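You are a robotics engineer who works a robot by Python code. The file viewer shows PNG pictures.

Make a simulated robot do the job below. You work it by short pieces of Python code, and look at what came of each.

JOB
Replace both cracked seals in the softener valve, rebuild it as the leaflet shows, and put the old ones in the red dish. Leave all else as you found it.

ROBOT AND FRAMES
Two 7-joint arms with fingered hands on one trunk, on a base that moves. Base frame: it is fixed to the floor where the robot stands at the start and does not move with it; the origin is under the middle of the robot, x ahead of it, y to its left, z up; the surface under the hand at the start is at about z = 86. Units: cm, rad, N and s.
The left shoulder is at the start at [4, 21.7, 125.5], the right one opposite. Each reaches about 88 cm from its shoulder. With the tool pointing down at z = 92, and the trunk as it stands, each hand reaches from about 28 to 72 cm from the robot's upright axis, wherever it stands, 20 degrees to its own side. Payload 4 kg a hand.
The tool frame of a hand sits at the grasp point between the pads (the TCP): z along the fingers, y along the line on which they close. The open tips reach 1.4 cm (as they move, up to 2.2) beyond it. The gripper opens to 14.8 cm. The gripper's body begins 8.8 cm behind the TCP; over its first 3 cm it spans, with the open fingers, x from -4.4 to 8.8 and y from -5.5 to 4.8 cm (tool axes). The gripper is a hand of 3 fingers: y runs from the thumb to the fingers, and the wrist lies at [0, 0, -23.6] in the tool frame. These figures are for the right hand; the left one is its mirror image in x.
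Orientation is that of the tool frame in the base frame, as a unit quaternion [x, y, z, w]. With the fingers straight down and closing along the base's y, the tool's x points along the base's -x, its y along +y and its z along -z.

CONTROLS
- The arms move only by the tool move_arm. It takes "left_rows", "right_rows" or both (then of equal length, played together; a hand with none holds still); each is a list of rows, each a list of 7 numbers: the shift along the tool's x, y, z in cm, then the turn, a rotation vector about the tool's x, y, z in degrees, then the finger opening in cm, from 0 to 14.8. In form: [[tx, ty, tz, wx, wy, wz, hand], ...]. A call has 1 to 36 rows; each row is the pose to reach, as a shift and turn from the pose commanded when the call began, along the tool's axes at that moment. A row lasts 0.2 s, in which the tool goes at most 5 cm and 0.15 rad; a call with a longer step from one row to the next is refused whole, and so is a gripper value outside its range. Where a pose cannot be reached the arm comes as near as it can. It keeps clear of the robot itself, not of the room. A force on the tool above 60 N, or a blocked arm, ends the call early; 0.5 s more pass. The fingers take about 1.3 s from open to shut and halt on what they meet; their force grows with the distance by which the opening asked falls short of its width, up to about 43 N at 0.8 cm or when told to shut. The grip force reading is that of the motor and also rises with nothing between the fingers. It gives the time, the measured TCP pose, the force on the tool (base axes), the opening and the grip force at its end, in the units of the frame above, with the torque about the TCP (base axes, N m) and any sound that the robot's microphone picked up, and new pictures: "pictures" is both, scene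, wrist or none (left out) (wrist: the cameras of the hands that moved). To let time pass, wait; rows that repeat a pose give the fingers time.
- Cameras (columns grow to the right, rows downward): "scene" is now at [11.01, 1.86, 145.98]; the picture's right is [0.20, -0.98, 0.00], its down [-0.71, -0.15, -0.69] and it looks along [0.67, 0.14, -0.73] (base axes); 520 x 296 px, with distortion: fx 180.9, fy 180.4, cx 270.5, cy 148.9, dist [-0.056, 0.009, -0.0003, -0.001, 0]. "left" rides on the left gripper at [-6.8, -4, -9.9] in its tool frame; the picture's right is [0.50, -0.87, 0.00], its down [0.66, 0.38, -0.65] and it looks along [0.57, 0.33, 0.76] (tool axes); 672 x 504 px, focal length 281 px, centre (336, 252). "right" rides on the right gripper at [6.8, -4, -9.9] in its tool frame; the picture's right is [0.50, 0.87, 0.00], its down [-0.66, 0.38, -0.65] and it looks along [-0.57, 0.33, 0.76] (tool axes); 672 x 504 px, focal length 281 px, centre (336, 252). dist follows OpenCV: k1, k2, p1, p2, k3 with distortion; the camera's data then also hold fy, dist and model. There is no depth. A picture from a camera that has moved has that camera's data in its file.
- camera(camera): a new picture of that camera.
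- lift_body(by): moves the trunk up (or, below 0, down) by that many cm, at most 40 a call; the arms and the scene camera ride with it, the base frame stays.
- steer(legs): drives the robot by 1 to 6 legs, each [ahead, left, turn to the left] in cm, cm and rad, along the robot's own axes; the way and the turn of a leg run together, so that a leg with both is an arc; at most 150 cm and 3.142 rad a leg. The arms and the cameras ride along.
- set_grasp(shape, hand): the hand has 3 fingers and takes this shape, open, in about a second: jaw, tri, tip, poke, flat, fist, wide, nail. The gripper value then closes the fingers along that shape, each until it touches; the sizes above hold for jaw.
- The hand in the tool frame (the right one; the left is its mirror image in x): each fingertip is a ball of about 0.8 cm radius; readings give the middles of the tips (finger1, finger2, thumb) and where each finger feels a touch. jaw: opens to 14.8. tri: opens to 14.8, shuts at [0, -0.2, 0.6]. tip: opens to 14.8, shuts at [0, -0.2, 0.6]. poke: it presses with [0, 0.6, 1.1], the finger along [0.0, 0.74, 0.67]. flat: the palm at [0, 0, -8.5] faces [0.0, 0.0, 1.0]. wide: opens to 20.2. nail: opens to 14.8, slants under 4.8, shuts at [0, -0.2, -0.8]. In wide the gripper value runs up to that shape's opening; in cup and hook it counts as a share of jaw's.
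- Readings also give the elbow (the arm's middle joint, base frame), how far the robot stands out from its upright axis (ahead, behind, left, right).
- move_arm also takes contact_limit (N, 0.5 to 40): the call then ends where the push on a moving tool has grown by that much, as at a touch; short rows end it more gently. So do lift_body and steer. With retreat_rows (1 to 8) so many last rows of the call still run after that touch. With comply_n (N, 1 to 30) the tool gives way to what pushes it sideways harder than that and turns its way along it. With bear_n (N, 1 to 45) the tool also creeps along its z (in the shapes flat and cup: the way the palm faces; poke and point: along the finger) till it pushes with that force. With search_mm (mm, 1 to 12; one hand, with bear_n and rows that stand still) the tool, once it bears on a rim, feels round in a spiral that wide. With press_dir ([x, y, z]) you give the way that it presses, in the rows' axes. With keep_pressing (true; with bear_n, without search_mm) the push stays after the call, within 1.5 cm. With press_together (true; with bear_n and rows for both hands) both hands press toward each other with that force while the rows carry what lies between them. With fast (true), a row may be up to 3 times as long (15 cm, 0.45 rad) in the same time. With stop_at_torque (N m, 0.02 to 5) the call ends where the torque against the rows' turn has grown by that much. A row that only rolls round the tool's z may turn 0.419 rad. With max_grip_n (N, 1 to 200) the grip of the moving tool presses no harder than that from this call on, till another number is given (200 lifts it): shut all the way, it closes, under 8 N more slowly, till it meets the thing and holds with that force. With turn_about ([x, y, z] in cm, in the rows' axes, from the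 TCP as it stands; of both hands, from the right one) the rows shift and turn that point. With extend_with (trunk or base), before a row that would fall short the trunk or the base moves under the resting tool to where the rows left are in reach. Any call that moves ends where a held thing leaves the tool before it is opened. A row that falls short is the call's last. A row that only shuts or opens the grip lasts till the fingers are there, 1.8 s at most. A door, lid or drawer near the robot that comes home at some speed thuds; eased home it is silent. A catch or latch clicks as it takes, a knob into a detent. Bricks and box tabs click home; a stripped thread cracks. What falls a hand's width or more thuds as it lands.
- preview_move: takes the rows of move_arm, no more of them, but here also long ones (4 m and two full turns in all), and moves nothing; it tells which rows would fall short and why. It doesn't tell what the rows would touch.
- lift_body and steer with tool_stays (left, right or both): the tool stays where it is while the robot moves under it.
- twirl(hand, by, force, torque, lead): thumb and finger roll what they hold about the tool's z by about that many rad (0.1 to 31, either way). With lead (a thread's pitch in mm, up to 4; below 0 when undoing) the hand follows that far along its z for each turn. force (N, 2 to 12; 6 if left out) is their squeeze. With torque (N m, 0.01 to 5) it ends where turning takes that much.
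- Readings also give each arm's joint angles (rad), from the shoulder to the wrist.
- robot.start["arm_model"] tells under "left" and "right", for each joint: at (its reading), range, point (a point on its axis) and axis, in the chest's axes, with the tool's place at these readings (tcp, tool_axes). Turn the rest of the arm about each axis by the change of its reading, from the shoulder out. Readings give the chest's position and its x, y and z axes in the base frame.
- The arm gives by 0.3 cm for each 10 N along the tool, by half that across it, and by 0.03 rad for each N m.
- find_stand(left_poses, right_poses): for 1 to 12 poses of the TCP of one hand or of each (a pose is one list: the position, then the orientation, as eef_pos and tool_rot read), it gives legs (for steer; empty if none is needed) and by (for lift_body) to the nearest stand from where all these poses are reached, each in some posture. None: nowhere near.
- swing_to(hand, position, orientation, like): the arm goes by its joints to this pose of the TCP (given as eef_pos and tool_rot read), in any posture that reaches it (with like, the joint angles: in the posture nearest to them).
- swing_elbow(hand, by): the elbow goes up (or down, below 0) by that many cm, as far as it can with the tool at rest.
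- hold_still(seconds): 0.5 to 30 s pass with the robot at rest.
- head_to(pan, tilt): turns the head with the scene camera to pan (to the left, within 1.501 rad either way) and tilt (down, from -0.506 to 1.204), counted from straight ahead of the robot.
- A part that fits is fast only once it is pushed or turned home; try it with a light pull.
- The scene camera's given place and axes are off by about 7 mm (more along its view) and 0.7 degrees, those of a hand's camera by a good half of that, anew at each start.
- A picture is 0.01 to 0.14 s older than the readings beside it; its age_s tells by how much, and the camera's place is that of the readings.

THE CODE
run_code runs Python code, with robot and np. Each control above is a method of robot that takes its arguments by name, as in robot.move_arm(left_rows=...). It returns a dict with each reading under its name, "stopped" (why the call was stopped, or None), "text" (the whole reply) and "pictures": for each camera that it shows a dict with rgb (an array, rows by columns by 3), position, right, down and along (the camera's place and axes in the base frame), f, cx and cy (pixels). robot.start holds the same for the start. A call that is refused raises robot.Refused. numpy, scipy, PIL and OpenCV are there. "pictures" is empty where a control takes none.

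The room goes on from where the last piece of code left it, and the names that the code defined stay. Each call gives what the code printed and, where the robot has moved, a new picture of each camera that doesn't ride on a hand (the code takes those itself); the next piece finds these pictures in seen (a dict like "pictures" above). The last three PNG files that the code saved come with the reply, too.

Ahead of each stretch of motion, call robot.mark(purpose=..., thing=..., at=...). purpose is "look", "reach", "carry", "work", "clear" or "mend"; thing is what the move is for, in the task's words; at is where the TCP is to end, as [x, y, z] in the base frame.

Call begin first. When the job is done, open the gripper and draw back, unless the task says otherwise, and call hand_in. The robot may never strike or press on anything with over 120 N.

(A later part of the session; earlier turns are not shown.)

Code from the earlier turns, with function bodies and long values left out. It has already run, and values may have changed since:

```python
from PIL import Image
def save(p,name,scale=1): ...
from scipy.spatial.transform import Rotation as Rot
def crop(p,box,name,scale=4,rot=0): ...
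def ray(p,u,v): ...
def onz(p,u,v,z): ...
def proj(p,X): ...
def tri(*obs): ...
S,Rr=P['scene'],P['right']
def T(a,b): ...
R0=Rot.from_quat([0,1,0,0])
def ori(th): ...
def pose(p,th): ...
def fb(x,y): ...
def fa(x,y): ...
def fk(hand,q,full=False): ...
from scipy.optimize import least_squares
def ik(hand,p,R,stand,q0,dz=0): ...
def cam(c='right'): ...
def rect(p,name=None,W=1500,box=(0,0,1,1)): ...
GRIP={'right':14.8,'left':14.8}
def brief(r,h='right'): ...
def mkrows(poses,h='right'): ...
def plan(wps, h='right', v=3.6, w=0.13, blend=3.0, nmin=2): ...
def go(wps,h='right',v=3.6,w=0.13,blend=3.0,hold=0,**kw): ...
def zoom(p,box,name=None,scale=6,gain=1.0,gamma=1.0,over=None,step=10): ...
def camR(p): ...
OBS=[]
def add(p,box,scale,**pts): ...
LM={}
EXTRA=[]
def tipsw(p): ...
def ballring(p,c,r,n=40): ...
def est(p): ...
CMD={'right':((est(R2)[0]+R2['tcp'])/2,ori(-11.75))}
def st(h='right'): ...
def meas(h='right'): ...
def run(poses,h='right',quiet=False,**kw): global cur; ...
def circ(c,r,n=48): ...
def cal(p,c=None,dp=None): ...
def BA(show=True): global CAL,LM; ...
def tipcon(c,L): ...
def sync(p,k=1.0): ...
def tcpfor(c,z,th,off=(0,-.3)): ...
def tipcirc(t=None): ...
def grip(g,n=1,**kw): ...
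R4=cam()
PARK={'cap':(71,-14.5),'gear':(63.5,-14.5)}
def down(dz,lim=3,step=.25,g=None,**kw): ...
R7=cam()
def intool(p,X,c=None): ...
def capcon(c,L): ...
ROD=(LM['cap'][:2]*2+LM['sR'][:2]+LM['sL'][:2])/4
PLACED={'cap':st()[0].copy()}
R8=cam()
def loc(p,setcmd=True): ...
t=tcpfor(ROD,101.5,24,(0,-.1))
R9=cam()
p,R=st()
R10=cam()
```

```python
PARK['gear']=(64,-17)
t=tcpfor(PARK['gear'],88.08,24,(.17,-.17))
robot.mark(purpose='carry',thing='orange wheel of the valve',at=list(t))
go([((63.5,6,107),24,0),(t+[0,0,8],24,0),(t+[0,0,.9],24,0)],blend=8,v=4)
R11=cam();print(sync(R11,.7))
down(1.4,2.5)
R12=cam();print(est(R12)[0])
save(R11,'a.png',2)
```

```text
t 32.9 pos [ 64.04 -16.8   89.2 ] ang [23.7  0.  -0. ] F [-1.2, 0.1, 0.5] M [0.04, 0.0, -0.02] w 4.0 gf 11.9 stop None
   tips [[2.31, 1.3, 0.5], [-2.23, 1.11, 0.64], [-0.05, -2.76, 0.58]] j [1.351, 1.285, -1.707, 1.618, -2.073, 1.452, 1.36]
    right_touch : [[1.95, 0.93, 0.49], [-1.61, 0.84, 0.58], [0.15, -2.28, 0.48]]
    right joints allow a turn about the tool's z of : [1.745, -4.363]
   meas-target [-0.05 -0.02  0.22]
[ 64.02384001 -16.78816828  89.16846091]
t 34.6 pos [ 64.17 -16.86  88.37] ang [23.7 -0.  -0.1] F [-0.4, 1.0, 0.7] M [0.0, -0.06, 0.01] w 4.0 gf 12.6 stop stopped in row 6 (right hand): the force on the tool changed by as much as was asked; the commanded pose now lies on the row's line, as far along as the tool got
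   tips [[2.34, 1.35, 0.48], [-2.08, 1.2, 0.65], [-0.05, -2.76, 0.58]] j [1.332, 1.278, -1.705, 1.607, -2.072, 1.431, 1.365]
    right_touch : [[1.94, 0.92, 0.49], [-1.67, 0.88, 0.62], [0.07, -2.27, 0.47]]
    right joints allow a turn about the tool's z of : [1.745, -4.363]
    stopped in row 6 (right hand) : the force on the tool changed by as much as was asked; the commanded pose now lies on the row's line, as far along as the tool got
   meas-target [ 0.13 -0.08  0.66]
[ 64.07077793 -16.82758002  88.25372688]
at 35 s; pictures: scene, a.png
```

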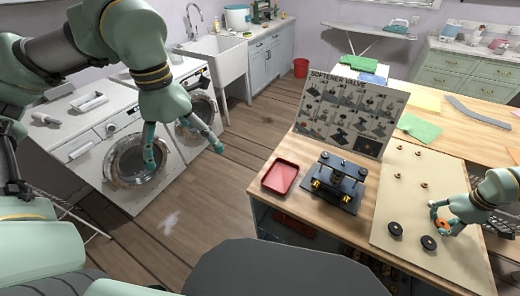

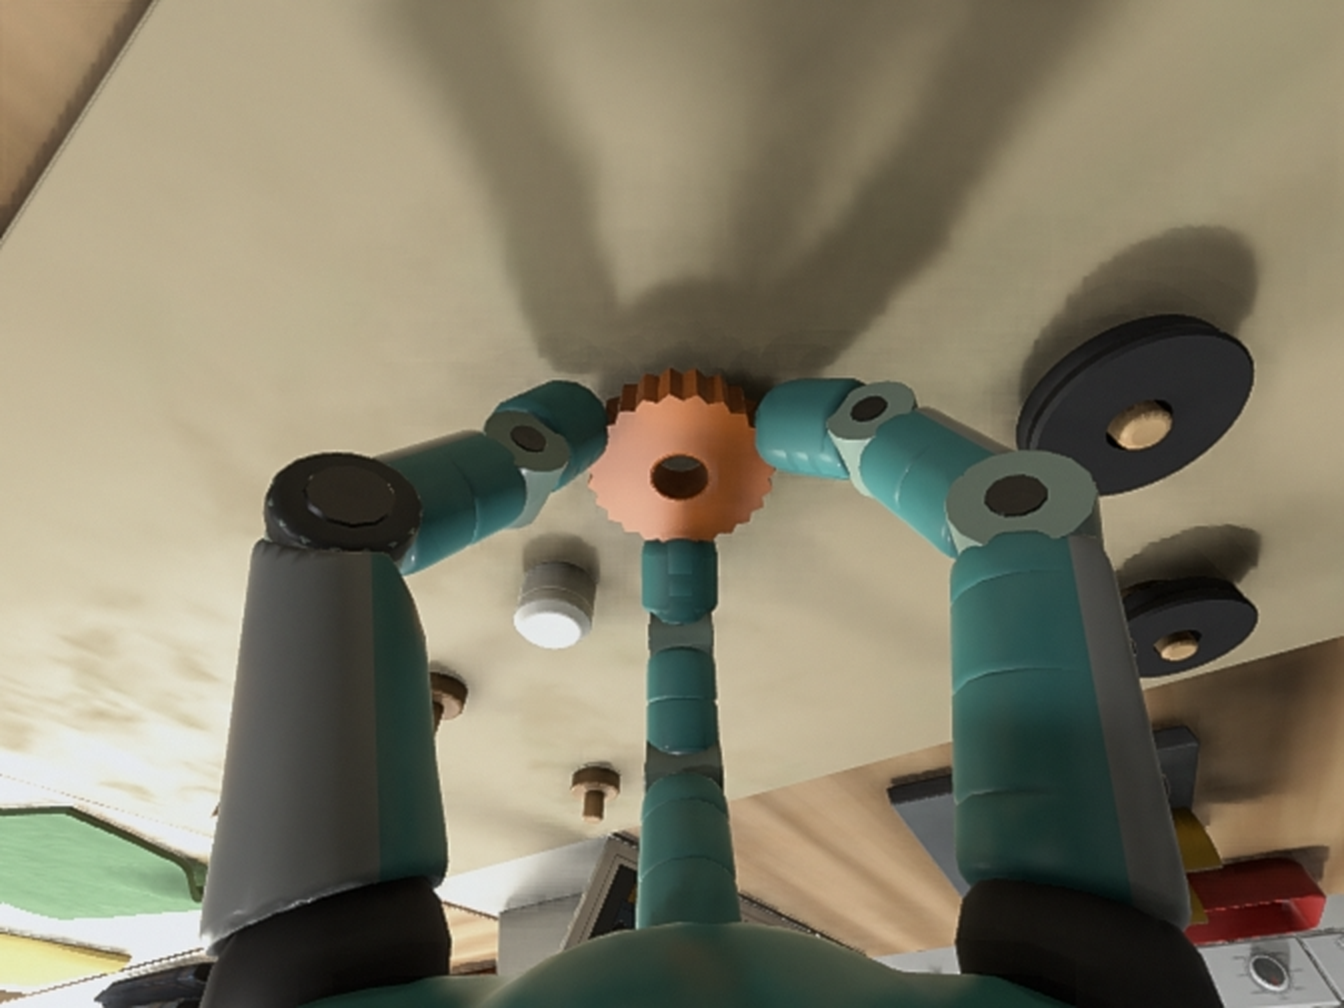

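```python
sync(R12,.5);PLACED['gear']=st()[0].copy()
p,R=st()
robot.mark(purpose='clear',thing='orange wheel of the valve',at=list(p+[0,0,5]))
grip(5.4,quiet=True)
t=tcpfor(LM['sR'],103.8,24,(0,-.15))
robot.mark(purpose='reach',thing='right thumb nut',at=list(tcpfor(LM['sR'],101.5,24,(0,-.15))))
go([(p+[0,0,6],24,5.4),((63,2,106.5),24,4.8),(t+[0,0,2.5],24,4.6),(t,24,4.6)],blend=5,v=4,hold=1)
R13=cam();print(sync(R13))
zoom(R13,(200,100,500,360),'a.png',4,over=[proj(cal(R13),np.array(list(LM.values()))),proj(cal(R13),circ(np.r_[LM['sR'][:2],101.2],1.5))])
```

```text
t 39.8 pos [ 62.59  14.06 103.83] ang [23.7 -0.  -0.1] F [0.2, 0.6, -0.6] M [-0.01, 0.01, -0.02] w 4.55 gf 0.1 stop None
   tips [[2.71, 1.6, 0.67], [-2.64, 1.63, 0.61], [0.0, -3.11, 0.68]] j [1.599, 0.707, -1.553, 1.813, -2.182, 1.951, 1.894]
    right joints allow a turn about the tool's z of : [1.571, -5.061]
   meas-target [0.19 0.08 0.03]
[ 62.58259201  14.0418837  103.81106305]
at 40 s; pictures: scene, a.png
```

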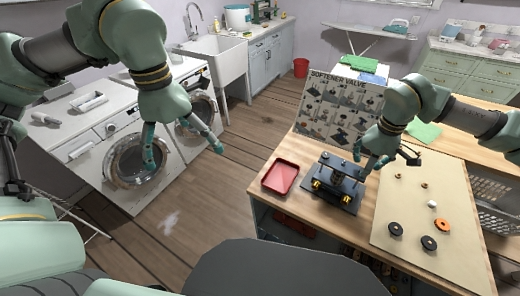

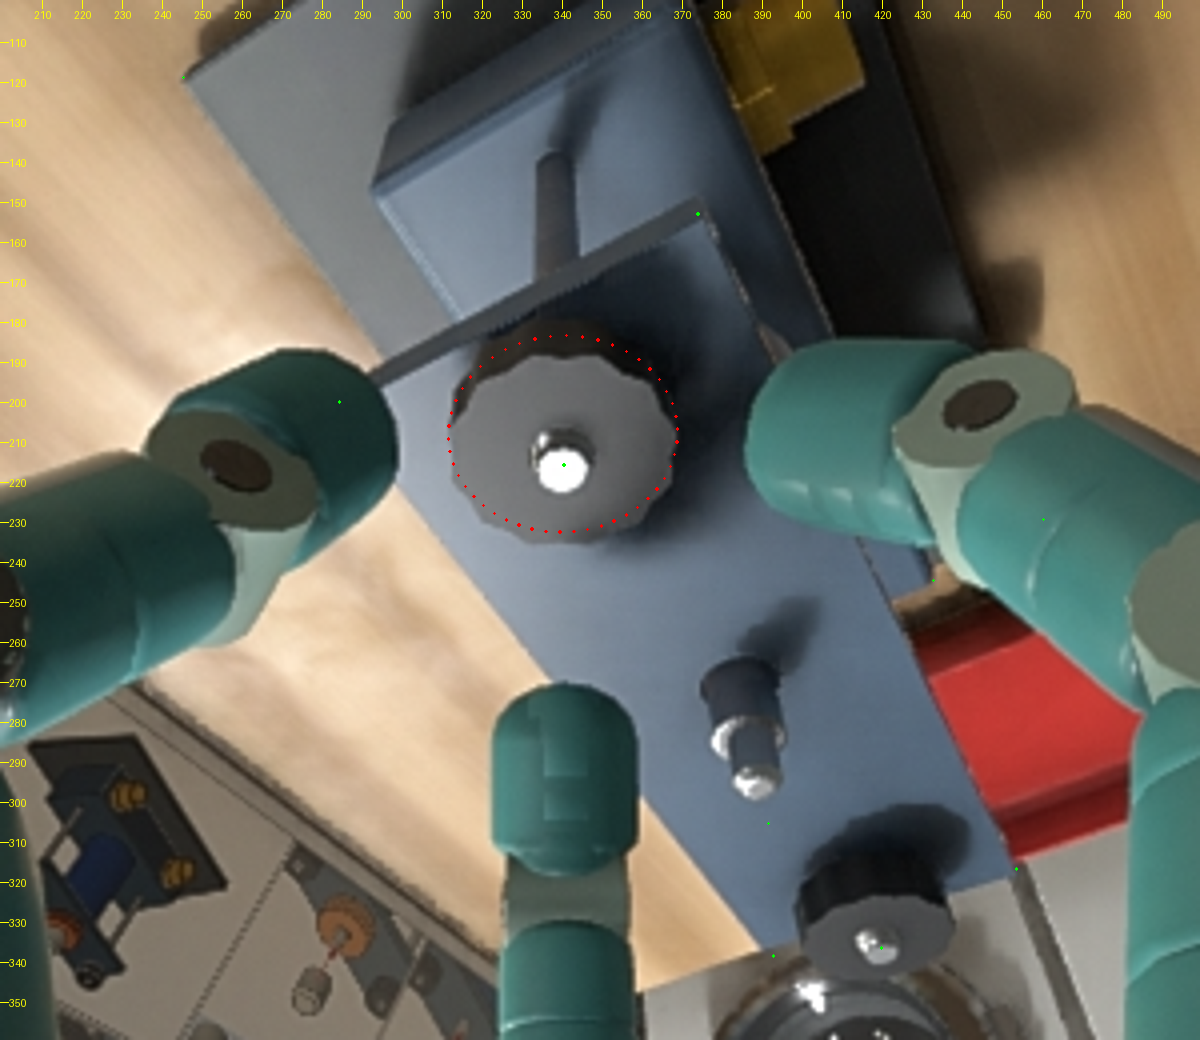

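```python
add(R13,(200,100),4,sR=(562,470),sL=(880,949),pFR=(708,217),pFL=(1014,876),bBR=(184,80),stub=(756,786),kBR=(374,192))
add(Rr,(350,195),8,kBR=(250,521))
BA()
CMD['right']=(cal(R13)['T'][0],CMD['right'][1]);print(CMD)
def hz(p,u,v,xy):
    o,d=ray(cal(p),u,v);s=((np.array(xy[:2])-o[:2])@d[:2])/(d[:2]@d[:2]);return (o+s*d).round(2)
print('nut top',hz(R13,200+562/4-.5,100+452/4-.5,LM['sR']))
```

```text
cal [ 0.1436 -0.4552 -0.0429  0.0012  0.0042  0.0061 -0.0017] sd [0.0807 0.0536 0.2996 0.0019 0.002  0.0028 0.002 ] rms px 0.3934555002510545
dp [[-0.08, -0.07, -0.11], [-0.01, -0.02, 0.04], [0.02, 0.02, 0.02], [-0.02, 0.02, 0.03], [-0.0, -0.01, 0.0], [0.02, 0.14, 0.03], [0.07, -0.03, -0.02], [-0.02, 0.0, -0.03]]
bBR [68.65  8.51 87.29] [[-0.2, 0.1], [-0.6, 0.6], [0.6, -0.0], [-0.0, -0.1], [-0.1, -0.1]]
bFL [57.66 31.71 87.3 ] [[-0.0, -0.5], [0.2, 0.0], [-0.2, 0.3], [-0.1, 0.2], [-0.1, -0.0], [-0.1, 0.1]]
bFR [54.99 10.19 87.17] [[-0.0, 0.0], [0.0, -0.0]]
cap [ 63.22  20.13 103.18] [[-0.3, -0.3], [0.2, -0.4], [0.5, -0.3], [0.1, 0.6], [-0.2, -0.1]]
kBR [65.61 12.05 91.16] [[0.2, -0.0], [-0.4, 0.2]]
kFL [60.72 28.23 91.31] [[-0.2, -0.2], [0.2, -0.5], [0.3, -0.1], [0.1, -0.1], [-0.3, 0.7]]
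lBR [84.86  4.43 86.3 ] [[1.8, 0.5], [0.9, -1.2], [-0.6, -0.3]]
lTL [101.1   45.82 112.29] [[-0.0, 0.1], [0.0, -0.1]]
pBL [ 66.58  27.29 100.62] [[0.2, -0.1], [-0.4, 0.1]]
pBR [ 65.04  12.11 100.03] [[-0.0, 0.2], [-0.4, -0.1], [-0.6, 0.5], [0.3, 0.2], [0.1, -0.3]]
pFL [ 61.41  28.08 100.19] [[-0.2, -0.1], [-0.1, 0.7], [-0.3, 0.3], [0.1, 0.3], [0.3, -0.7]]
pFR [ 59.52  12.85 100.08] [[-0.1, -0.7], [0.2, -0.1], [0.8, -0.1], [-0.7, 0.4]]
sL [ 64.03  26.51 101.76] [[0.0, -0.3], [0.1, 0.5], [0.0, -0.0], [-0.5, -0.0], [0.3, 0.1], [0.1, -0.0], [-0.2, -0.3], [0.1, 0.4]]
sR [ 62.45  13.82 101.86] [[-0.1, 0.0], [-0.2, -0.0], [-0.2, 0.2], [-0.1, -0.1], [0.1, 0.3], [0.2, -0.3]]
stub [ 63.27  20.12 102.37] [[0.3, 0.1], [-0.4, -0.0], [0.1, -0.1]]
tab [47.49 49.05 86.35] [[-0.0, 1.6], [0.4, -0.4], [0.6, -0.9]]
{'right': (array([ 62.55094697,  14.02611993, 103.76517698]), Rotation.from_matrix(array([[-0.91354546, -0.40673664,  0.        ],
                            [-0.40673664,  0.91354546,  0.        ],
                            [-0.        ,  0.        , -1.        ]])))}
nut top [ 62.45  13.82 101.47]
at 40 s; pictures: none, as the robot has not moved
```

```python
t=tcpfor(LM['sR'],101.52,24,(0,-.15))
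go([(t,24,4.0)],v=2.0)
R14=cam();print(est(R14)[0])
robot.mark(purpose='work',thing='right thumb nut',at=list(t+[0,0,.2]))
cur=robot.twirl(hand='right',by=-6.28,lead=-2.0,force=8);brief(cur)
R15=cam();print(est(R15)[0])
zoom(R14,(260,160,420,300),'a.png',6);zoom(R15,(260,160,420,300),'b.png',6)
```

```text
t 41.0 pos [ 62.28  13.81 101.42] ang [23.7 -0.  -0.1] F [0.1, 0.0, 1.5] M [-0.01, 0.03, 0.02] w 4.08 gf 0.0 stop None
   tips [[2.35, 1.45, 0.6], [-2.38, 1.4, 0.54], [0.05, -2.83, 0.63]] j [1.55, 0.716, -1.559, 1.826, -2.206, 1.915, 1.916]
    right_touch : [[2.2, 1.41, 1.49], None, None]
    right joints allow a turn about the tool's z of : [1.571, -5.061]
   meas-target [-0.1  -0.15 -0.1 ]
[ 62.27049714  13.62116845 101.53949372]
t 66.2 pos [ 62.53  13.86 101.55] ang [-156.3   -0.    -0.2] F [-0.4, -0.4, -0.8] M [-0.02, -0.05, 0.02] w 3.46 gf 0.1 stop None
   tips [[2.21, 1.36, 0.57], [-2.13, 1.32, 0.58], [-0.03, -2.55, 0.62]] j [1.787, 0.684, -1.902, 1.822, -1.936, 1.604, -1.098]
    left_mean force : [0.09, 0.0, 0.06]
    right_mean force : [-0.16, -0.22, -0.26]
    fingers rolled : -6.283
    strokes : 3
[ 62.53568789  13.98745561 101.45162674]
at 66 s; pictures: scene, a.png, b.png
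```

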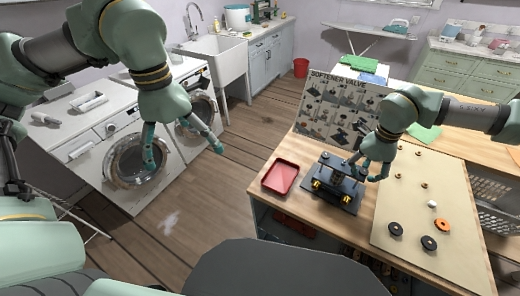

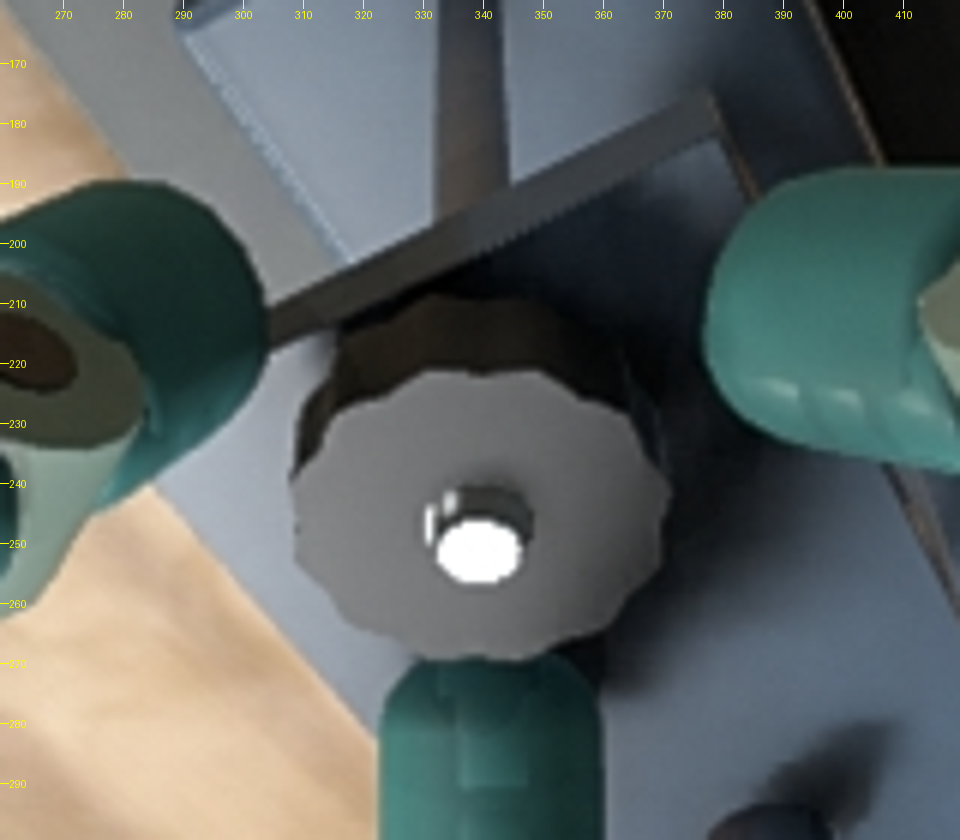

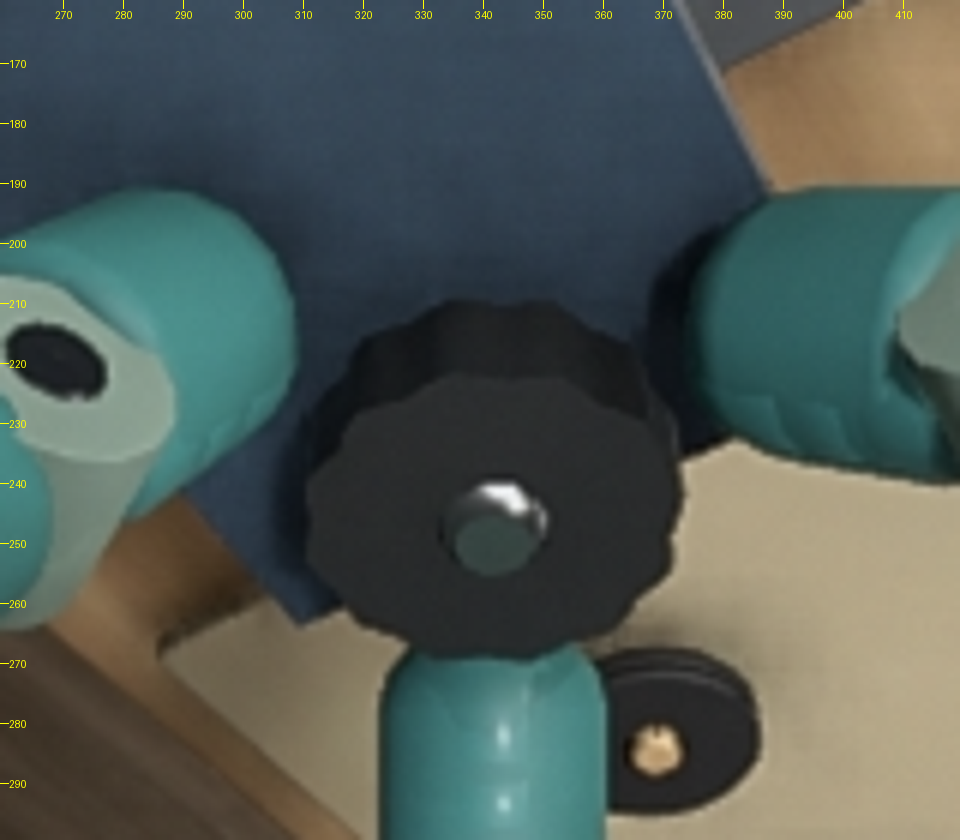

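```python
print(cur['text'])
add(R14,(260,160),6,sR=(479,551),pFR=(716,138))
add(R15,(260,160),6,sR=(492,546),pFR=(302,626))
zoom(R15,(0,0,672,504),'a.png',2,over=[proj(cal(R15),np.array([LM[k] for k in LM if k not in('lTL',)]))],step=20)
zoom(R14,(0,0,672,504),'b.png',2,over=[proj(cal(R14),np.array([LM[k] for k in LM if k not in('lTL',)]))],step=20)
for rows in ([[0,0,-.01*i,0,0,-23.9*i,3.46] for i in range(1,5)],[[0.02*i,0,-.01*i,0,0,-23.9*i,3.46] for i in range(1,5)],[[0,0,0,0,0,23.5*i,3.46] for i in range(1,12)]):
    try: print(robot.preview_move(right_rows=rows)['text'])
    except Exception as e: print('ERR',e)
```

```text
time_s: 66.2
left_eef_pos: [37.22, 55.91, 117.65]
left_tool_rot: [-0.133, 0.991, -0.001, -0.001]
left_ft_force: [0.4, 0.4, -0.4]
left_mean force: [0.09, 0.0, 0.06]
left_moment: [-0.02, 0.0, -0.03]
left_grip_width: 14.78
left_grip_force: 0.0
left_shape: jaw
left_fingertips: [[-7.06, 4.16, 0.65], [7.09, 4.04, 0.58], [0.07, -8.2, 0.61]]
left_joint angles: [1.946, 1.038, -1.461, 2.194, -1.974, 2.262, -1.173]
left_elbow: [18.77, 76.0, 133.93]
right_eef_pos: [62.53, 13.86, 101.55]
right_tool_rot: [0.979, 0.205, 0.0, 0.002]
right_ft_force: [-0.4, -0.4, -0.8]
right_mean force: [-0.16, -0.22, -0.26]
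right_moment: [-0.02, -0.05, 0.02]
right_grip_width: 3.46
right_grip_force: 0.1
right_shape: tip
right_fingertips: [[2.21, 1.36, 0.57], [-2.13, 1.32, 0.58], [-0.03, -2.55, 0.62]]
right_joint angles: [1.787, 0.684, -1.902, 1.822, -1.936, 1.604, -1.098]
right_elbow: [53.37, -12.21, 131.27]
trunk travel left (down, up): [-42.8, 7.7]
robot x, y, heading: [9.72, 20.07, 0.266]
stands out: [58.0, 27.6, 58.3, 49.9]
chest position: [10.25, 20.23, 125.83]
chest axes: [[0.9644, 0.2646, -0.0042], [-0.2646, 0.9644, -0.0005], [0.0039, 0.0016, 1.0]]
head pan, tilt: [0.204, 0.81]
fingers rolled: -6.283
strokes: 3
every row is in reach
right fingertips at the last pose, as now bent (base frame): [[62.5, 16.4, 101.0], [64.7, 12.5, 101.1], [60.2, 12.5, 101.1]]
every row is in reach
right fingertips at the last pose, as now bent (base frame): [[62.6, 16.4, 101.0], [64.7, 12.6, 101.1], [60.3, 12.6, 101.1]]
every row is in reach
right fingertips at the last pose, as now bent (base frame): [[62.2, 16.4, 101.0], [64.8, 12.8, 101.0], [60.3, 12.3, 101.0]]
at 66 s; pictures: scene, a.png, b.png
```

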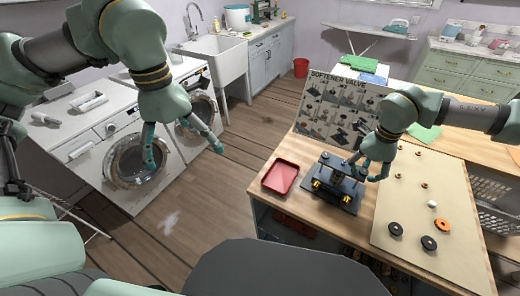

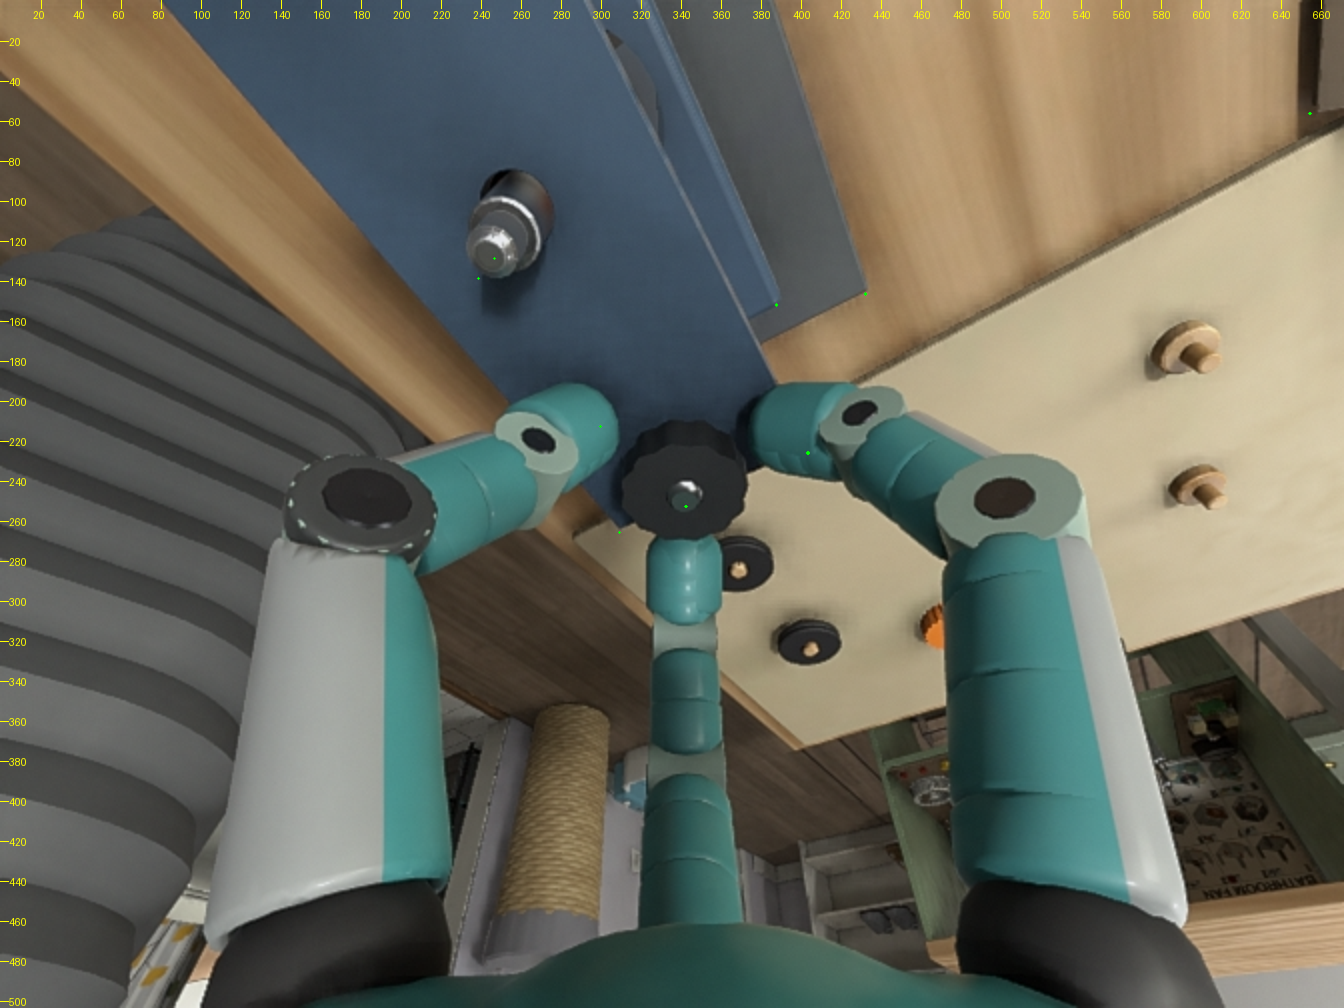

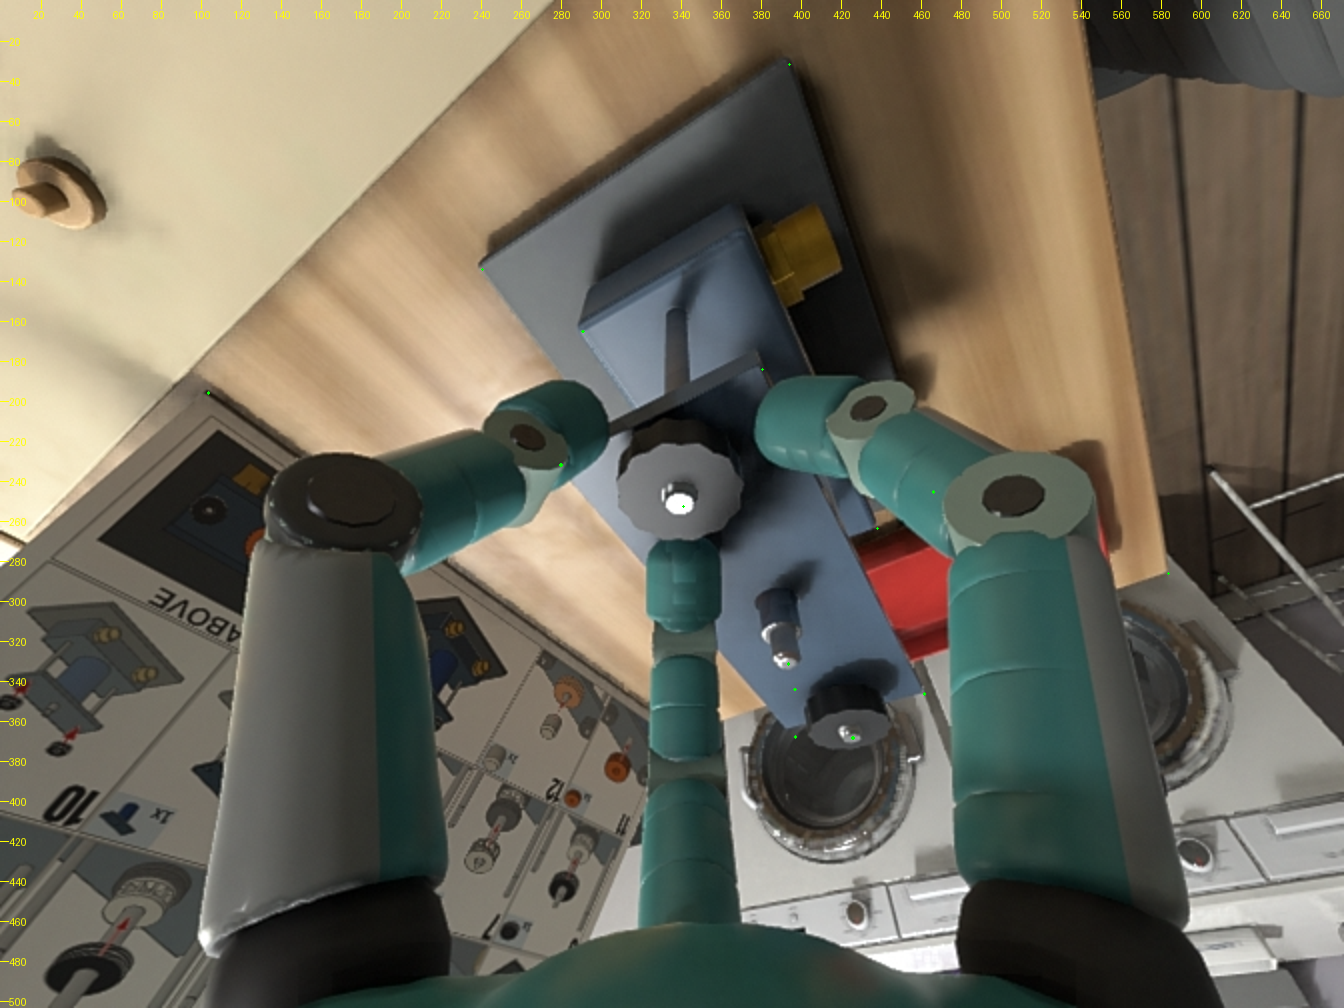

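```python
add(R15,(0,0),2,stub=(490,256),bBR=(866,292),kBR=(779,303),peg1=(1208,363),peg2=(1215,499),nA=(739,571),nB=(811,650))
add(R14,(0,0),2,bBR=(479,266),bFR=(786,59),kBR=(579,328),stub=(786,661),sL=(852,738),pFL=(922,690),peg1=(29,203))
add(R11,(0,0),2,peg1=(592,818),nA=(1178,650),nB=(1143,428),bBR=(890,802))
add(R7,(200,120),4,peg2=(164,851))
OBS[:]=[o for o in OBS if o[0] not in('lBR','tab','pBL','lTL')]
BA()
for p in (R14,R15): print(cal(p)['T'][0].round(2),intool(p,LM['sR']).round(2))
def nutov(p,xy,z): return proj(cal(p),circ(np.r_[xy[:2],z],1.42,36))
a=zoom(R14,(300,200,385,280),None,9,over=[nutov(R14,LM['sR'],101.45),nutov(R14,LM['sR'],100.15)],gamma=.7);b=zoom(R15,(300,200,385,280),None,9,over=[nutov(R15,LM['sR'],101.45),nutov(R15,LM['sR'],100.15)],gamma=.6)
def side(ims,name):
    Image.fromarray(np.hstack([np.array(i) for i in ims])).save(name)
side([a,b],'a.png')
```

```text
cal [ 0.1331 -0.3979 -0.0195 -0.0011  0.002   0.0059 -0.0051] sd [0.05   0.0356 0.2981 0.0016 0.0014 0.0015 0.0025] rms px 0.301649473477438
dp [[-0.1, -0.07, -0.1], [-0.03, -0.01, 0.01], [-0.02, 0.0, 0.01], [-0.0, 0.0, 0.02], [0.01, -0.02, 0.01], [0.01, 0.12, 0.03], [0.07, -0.05, -0.02], [-0.02, -0.03, -0.02], [-0.0, 0.11, 0.0], [0.01, -0.02, 0.05], [0.05, 0.0, 0.0], [-0.02, 0.01, -0.02]]
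bBR [68.73  8.49 87.21] [[-0.1, 0.2], [-0.6, 0.2], [0.2, -0.2], [-0.0, -0.1], [-0.1, -0.3], [0.3, -1.0], [0.2, -0.2], [0.4, 0.3]]
bFL [57.7  31.72 87.37] [[0.1, -0.1], [0.2, -0.0], [-0.1, 0.3], [0.0, -0.0], [-0.1, -0.1], [-0.1, 0.1]]
bFR [55.05 10.17 87.11] [[-0.3, -0.1], [-0.0, -0.2], [0.1, 0.1]]
cap [ 63.23  20.14 103.24] [[-0.3, -0.3], [0.2, -0.5], [0.6, -0.4], [0.2, 0.6], [-0.3, -0.1]]
kBR [65.67 12.01 91.23] [[-0.3, -0.1], [-0.4, 0.1], [-0.5, -0.0], [-0.0, 0.2]]
kFL [60.75 28.24 91.38] [[-0.2, 0.1], [0.3, -0.6], [0.4, -0.1], [0.1, -0.3], [-0.3, 0.6]]
nA [55.53 -1.85 88.88] [[-0.3, 0.2], [-0.1, 0.0]]
nB [ 55.15 -11.89  88.84] [[-0.4, 0.3], [-0.1, 0.0]]
pBR [ 65.03  12.13 100.12] [[0.2, 0.2], [-0.2, -0.1], [-0.3, 0.4], [0.1, 0.1], [0.0, -0.2]]
pFL [ 61.44  28.12 100.18] [[-0.2, -0.1], [0.1, 0.6], [-0.3, 0.0], [-0.0, 0.1], [0.2, -1.1], [0.1, 0.5]]
pFR [ 59.56  12.86 100.1 ] [[0.1, -0.4], [0.1, -0.0], [0.9, -0.3], [-1.0, 0.5], [-0.2, -0.2], [-0.5, 0.2]]
peg1 [79.48 -2.83 88.85] [[-0.1, 0.4], [0.1, 0.3], [-0.2, -0.1]]
peg2 [ 79.2  -12.67  88.7 ] [[0.2, 0.1], [0.1, -0.1]]
sL [ 64.03  26.47 101.87] [[-0.3, -0.3], [-0.0, 0.3], [0.1, -0.1], [-0.3, -0.0], [0.3, 0.1], [0.1, 0.1], [-0.1, -0.1], [0.3, 0.6], [-0.3, -0.5]]
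sR [ 62.47  13.85 101.88] [[0.3, 0.0], [-0.0, 0.0], [-0.0, 0.0], [-0.3, -0.2], [0.0, 0.4], [0.3, -0.2], [0.2, -0.1], [0.3, 0.2]]
stub [ 63.27  20.13 102.42] [[0.4, -0.0], [-0.3, -0.2], [0.4, -0.2], [0.3, -0.1], [0.2, 0.4]]
[ 62.27  13.73 101.54] [-0.23  0.03 -0.34]
[ 62.54  13.97 101.5 ] [-0.12  0.09 -0.38]
at 66 s; pictures: a.png
```

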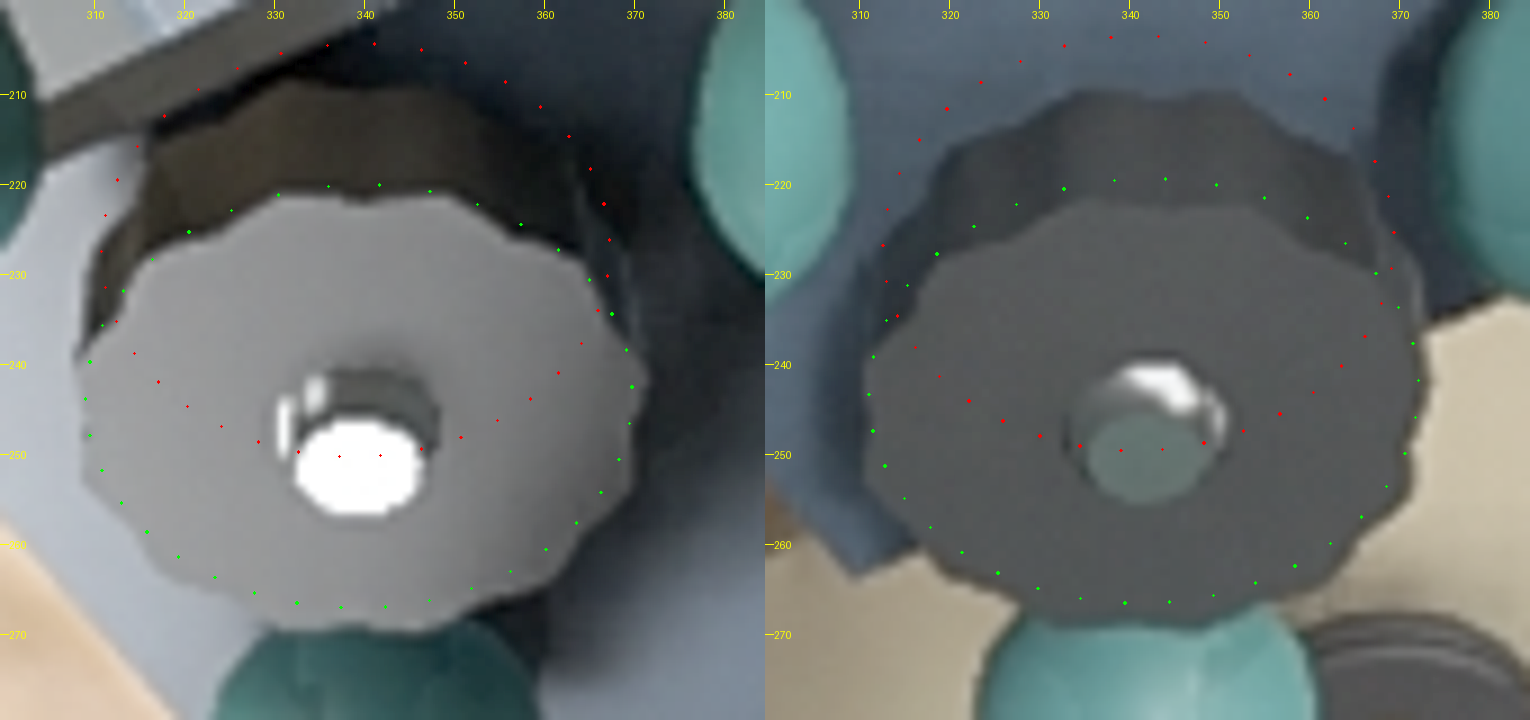

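```python
TH=204.0
CMD['right']=(cal(R15)['T'][0].copy(),ori(TH));GRIP['right']=3.5
def rollrows(seq):
    # seq of (pos,theta,grip) -> rows with unwrapped roll
    p0,Rc=st();return [list(map(float,np.r_[Rc.inv().apply(np.array(p)-p0),0,0,-(th-TH),g])) for p,th,g in seq]
def roll(seq,quiet=False,**kw):
    global cur,TH
    r=robot.move_arm(right_rows=rollrows(seq),**kw);cur=r;GRIP['right']=seq[-1][2]
    if r['stopped']:
        m=(Rot.from_quat(r['right_tool_rot'])*R0.inv()).as_euler('zyx',degrees=True)[0]+.3
        lo,hi=min(TH,*[s[1] for s in seq])-8,max(TH,*[s[1] for s in seq])+8
        c=[m+360*k for k in(-1,0,1) if lo<=m+360*k<=hi];je=24+(1.92-r['right_joint angles'][6])*57.3
        TH=min(c,key=lambda a:abs(a-je));CMD['right']=(np.array(r['right_eef_pos']),ori(TH))
    else: TH=seq[-1][1];CMD['right']=(np.array(seq[-1][0],float),ori(TH))
    if not quiet: brief(r)
    return r
def turnseq(p0,p1,th0,th1,g,step=23.5):
    n=int(np.ceil(abs(th1-th0)/step+.9));vel=np.ones(n);vel[0]=.6;vel[-1]=.5;s=np.cumsum(vel)/vel.sum()
    return [(np.array(p0)+(np.array(p1)-p0)*a,th0+(th1-th0)*a,g) for a in s]
print(robot.preview_move(right_rows=rollrows(turnseq(st()[0],st()[0],TH,310,3.5)))['text'])
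print(robot.preview_move(right_rows=rollrows(turnseq(st()[0],st()[0],TH,-40,3.5)))['text'])
c=np.r_[LM['sR'][:2],101.72]
robot.mark(purpose='work',thing='right thumb nut',at=list(c))
roll([(c,TH,3.5),(c,TH,0)]+turnseq(c,c+[0,0,.03],TH,290,0),max_grip_n=15);print(tipcirc())
R16=cam();print(est(R16)[0])
zoom(R16,(260,160,420,300),'a.png',6,gamma=.7,over=[nutov(R16,LM['sR'],101.45),proj(cal(R16),LM['sR'])])
```

```text
every row is in reach
right fingertips at the last pose, as now bent (base frame): [[62.0, 16.3, 101.0], [64.9, 13.0, 101.0], [60.4, 12.2, 101.0]]
every row is in reach
right fingertips at the last pose, as now bent (base frame): [[61.6, 16.2, 101.0], [65.0, 13.4, 101.0], [60.8, 11.8, 101.0]]
t 68.3 pos [ 62.4   13.63 101.77] ang [-70.   -0.3  -0. ] F [2.3, 0.0, 0.3] M [0.0, -0.01, -0.03] w 2.43 gf 14.6 stop None
   tips [[1.69, 1.09, 0.54], [-1.69, 0.9, 0.6], [0.02, -1.98, 0.59]] j [1.874, 0.665, -2.026, 1.831, -1.841, 1.494, -2.569]
    right_touch : [[1.32, 0.81, 0.44], [-1.21, 0.65, 0.53], [0.12, -1.47, 0.61]]
    right joints allow a turn about the tool's z of : [6.109, -0.349]
(array([ 0.057, -0.011,  0.577]), 1.97)
[ 62.23823827  13.83587871 101.7650377 ]
at 68 s; pictures: scene, a.png
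```

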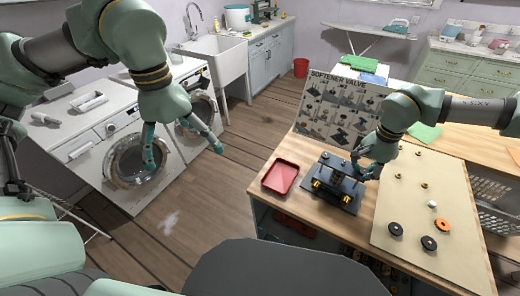

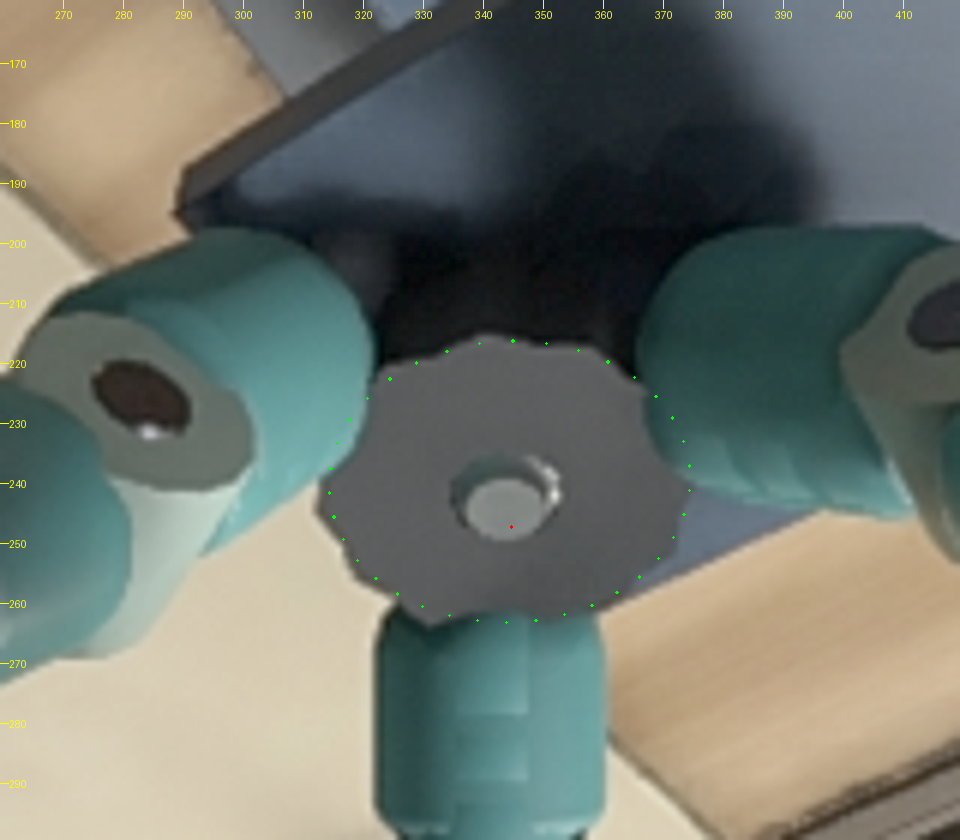

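```python
c=st()[0].copy()
roll([(c,TH,3.6)]+turnseq(c,c,TH,-34,3.6))
R17=cam();print(est(R17)[0])
roll([(c,TH,0)]+turnseq(c,c+[0,0,.11],TH,290,0));print(tipcirc())
R18=cam();print(est(R18)[0])
side([zoom(p,(300,200,385,280),None,6,gamma=.7) for p in (R16,R17,R18)],'a.png')
```

```text
t 72.8 pos [ 62.27  13.6  101.85] ang [-34.3   0.   -0.1] F [1.1, -0.5, 0.4] M [-0.02, 0.0, 0.0] w 3.39 gf 0.1 stop None
   tips [[2.14, 1.27, 0.61], [-2.26, 1.36, 0.64], [-0.03, -2.63, 0.67]] j [1.41, 0.707, -1.34, 1.827, -2.398, 2.136, 2.8]
    right joints allow a turn about the tool's z of : [0.524, -6.109]
[ 62.19328063  13.8149376  101.97651919]
t 77.5 pos [ 62.42  13.72 102.02] ang [-70.4   0.2  -0.1] F [-0.3, -0.9, 0.4] M [0.02, 0.0, 0.02] w 2.45 gf 15.3 stop None
   tips [[1.85, 0.96, 0.48], [-1.5, 0.96, 0.54], [0.05, -1.83, 0.51]] j [1.871, 0.665, -2.019, 1.822, -1.838, 1.508, -2.576]
    right_touch : [[1.49, 0.74, 0.45], [-1.16, 0.8, 0.54], [0.06, -1.48, 0.53]]
    right joints allow a turn about the tool's z of : [6.109, -0.349]
(array([0.175, 0.065, 0.51 ]), 1.899)
[ 62.36374566  13.81246091 101.96948698]
at 78 s; pictures: scene, a.png
```

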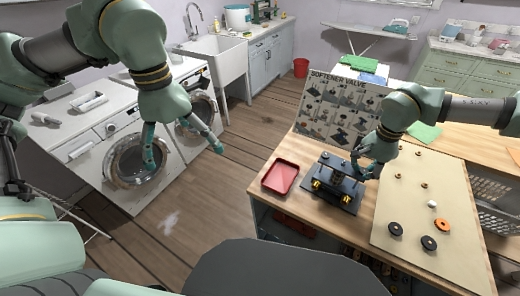

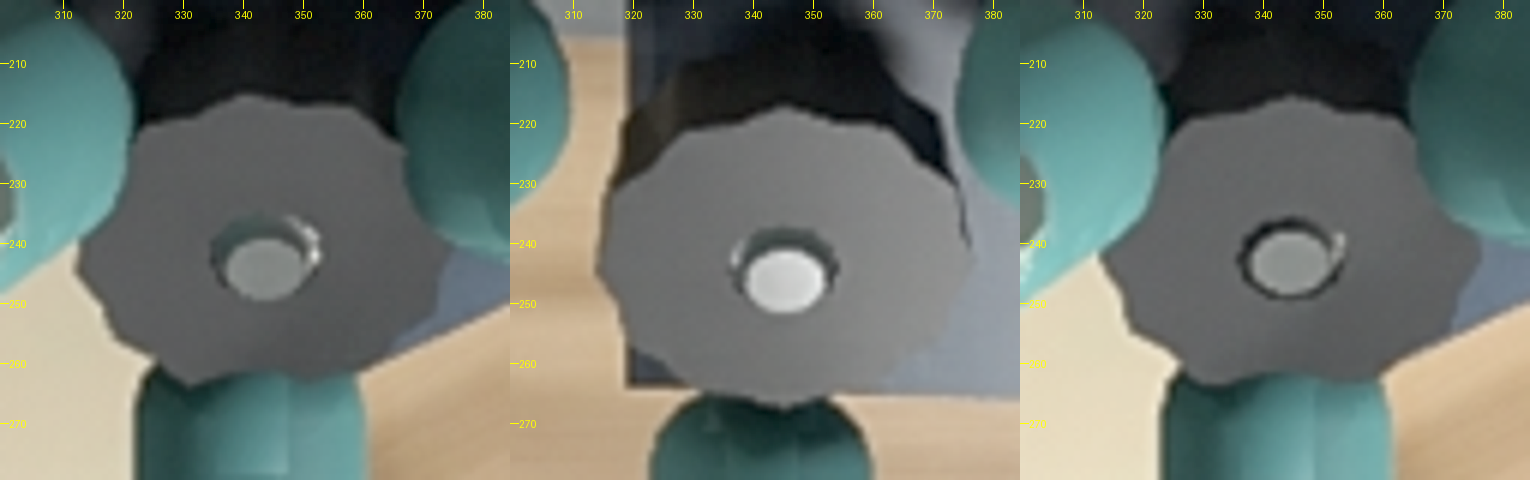

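```python
LO,HI=-42,303
PITCH=.125
def undo_stroke(c,bias=.17):
    # c: where the hand should grip; returns the grip place for the next stroke
    p=st()[0]
    roll([(p,TH,3.6)]+turnseq(p,c,TH,LO,3.6),quiet=True)
    pa=cam();f0=cur['right_ft_force']
    c2=c+[0,0,PITCH*(HI-LO)/360];e=c2+[0,0,bias]
    roll([(c,TH,0)]+turnseq(c,e,TH,HI,0)+[(e,HI,0)]*2,quiet=True)
    pb=cam()
    print('t',cur['time_s'],'z',cur['right_eef_pos'],'meanF',cur.get('right_mean force'),'M',cur['right_moment'],'w',cur['right_grip_width'],tipcirc(),cur.get('heard'),cur['stopped'],'j7',cur['right_joint angles'][6])
    return c2,pa,pb
c=st()[0].copy()+[.08,.04,-.08]
c,pa,pb=undo_stroke(c)
side([zoom(p,(300,200,385,280),None,6,gamma=.7) for p in (R18,pa,pb)],'a.png')
```

```text
t 87.2 z [62.34, 13.77, 102.03] meanF [-0.04, 3.54, -3.33] M [0.02, 0.01, -0.04] w 2.5 (array([-0.053, -0.054,  0.573]), 1.947) None None j7 -2.806
at 87 s; pictures: scene, a.png
```

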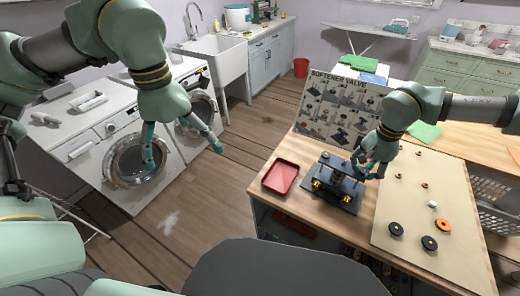

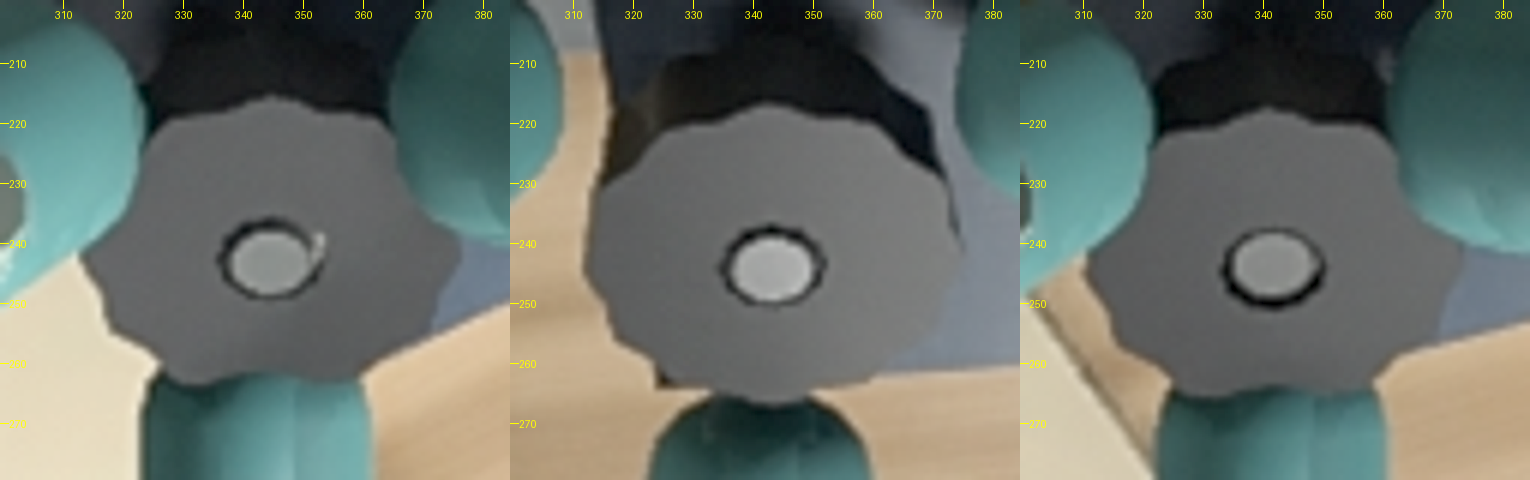

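```python
NS={'R':(360+86+324+345)/360}
ims=[]
for i in range(5):
    c,pa,pb=undo_stroke(c);NS['R']+=345/360;ims.append(pb)
    if cur['stopped'] or cur['right_mean force'][2]>-1.3: break
print(NS,c)
side([zoom(p,(300,200,385,280),None,3.6,gamma=.7) for p in ims],'a.png')
```

```text
t 97.5 z [62.5, 13.71, 102.26] meanF [0.12, -0.07, -0.62] M [-0.01, 0.0, 0.01] w 2.67 (array([0.162, 0.107, 0.547]), 2.021) None None j7 -2.803
{'R': 4.055555555555555} [ 62.54598578  13.88541722 102.01958333]
at 98 s; pictures: scene, a.png
```

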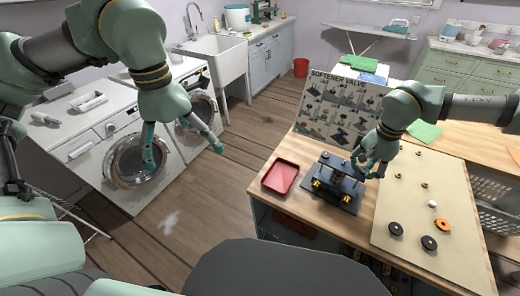

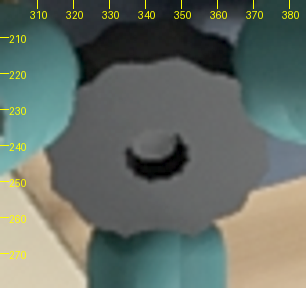

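```python
p,R=st()
robot.mark(purpose='work',thing='right thumb nut',at=list(p+[0,0,2.6]))
run([(p+[0,0,dz],R,0) for dz in (.2,.5,.9,1.3,1.7,2.1,2.6)],contact_limit=6);print(tipcirc())
R19=cam();zoom(R19,(240,140,440,320),'a.png',5,gamma=.7)
```

```text
t 99.5 pos [ 62.33  13.75 104.92] ang [-57.2  -0.   -0.2] F [0.4, -0.3, 0.5] M [0.01, 0.01, -0.01] w 2.62 gf 10.1 stop None
   tips [[1.72, 1.14, 0.54], [-1.7, 0.89, 0.63], [0.03, -1.91, 0.47]] j [1.944, 0.661, -2.023, 1.824, -1.792, 1.545, -2.834]
    right_touch : [[1.4, 0.64, 0.62], [-1.19, 0.78, 0.59], [0.08, -1.4, 0.52]]
    right joints allow a turn about the tool's z of : [6.283, -0.175]
   meas-target [-0.22 -0.14  0.13]
(array([0.08 , 0.055, 0.547]), 1.966)
at 100 s; pictures: scene, a.png
```

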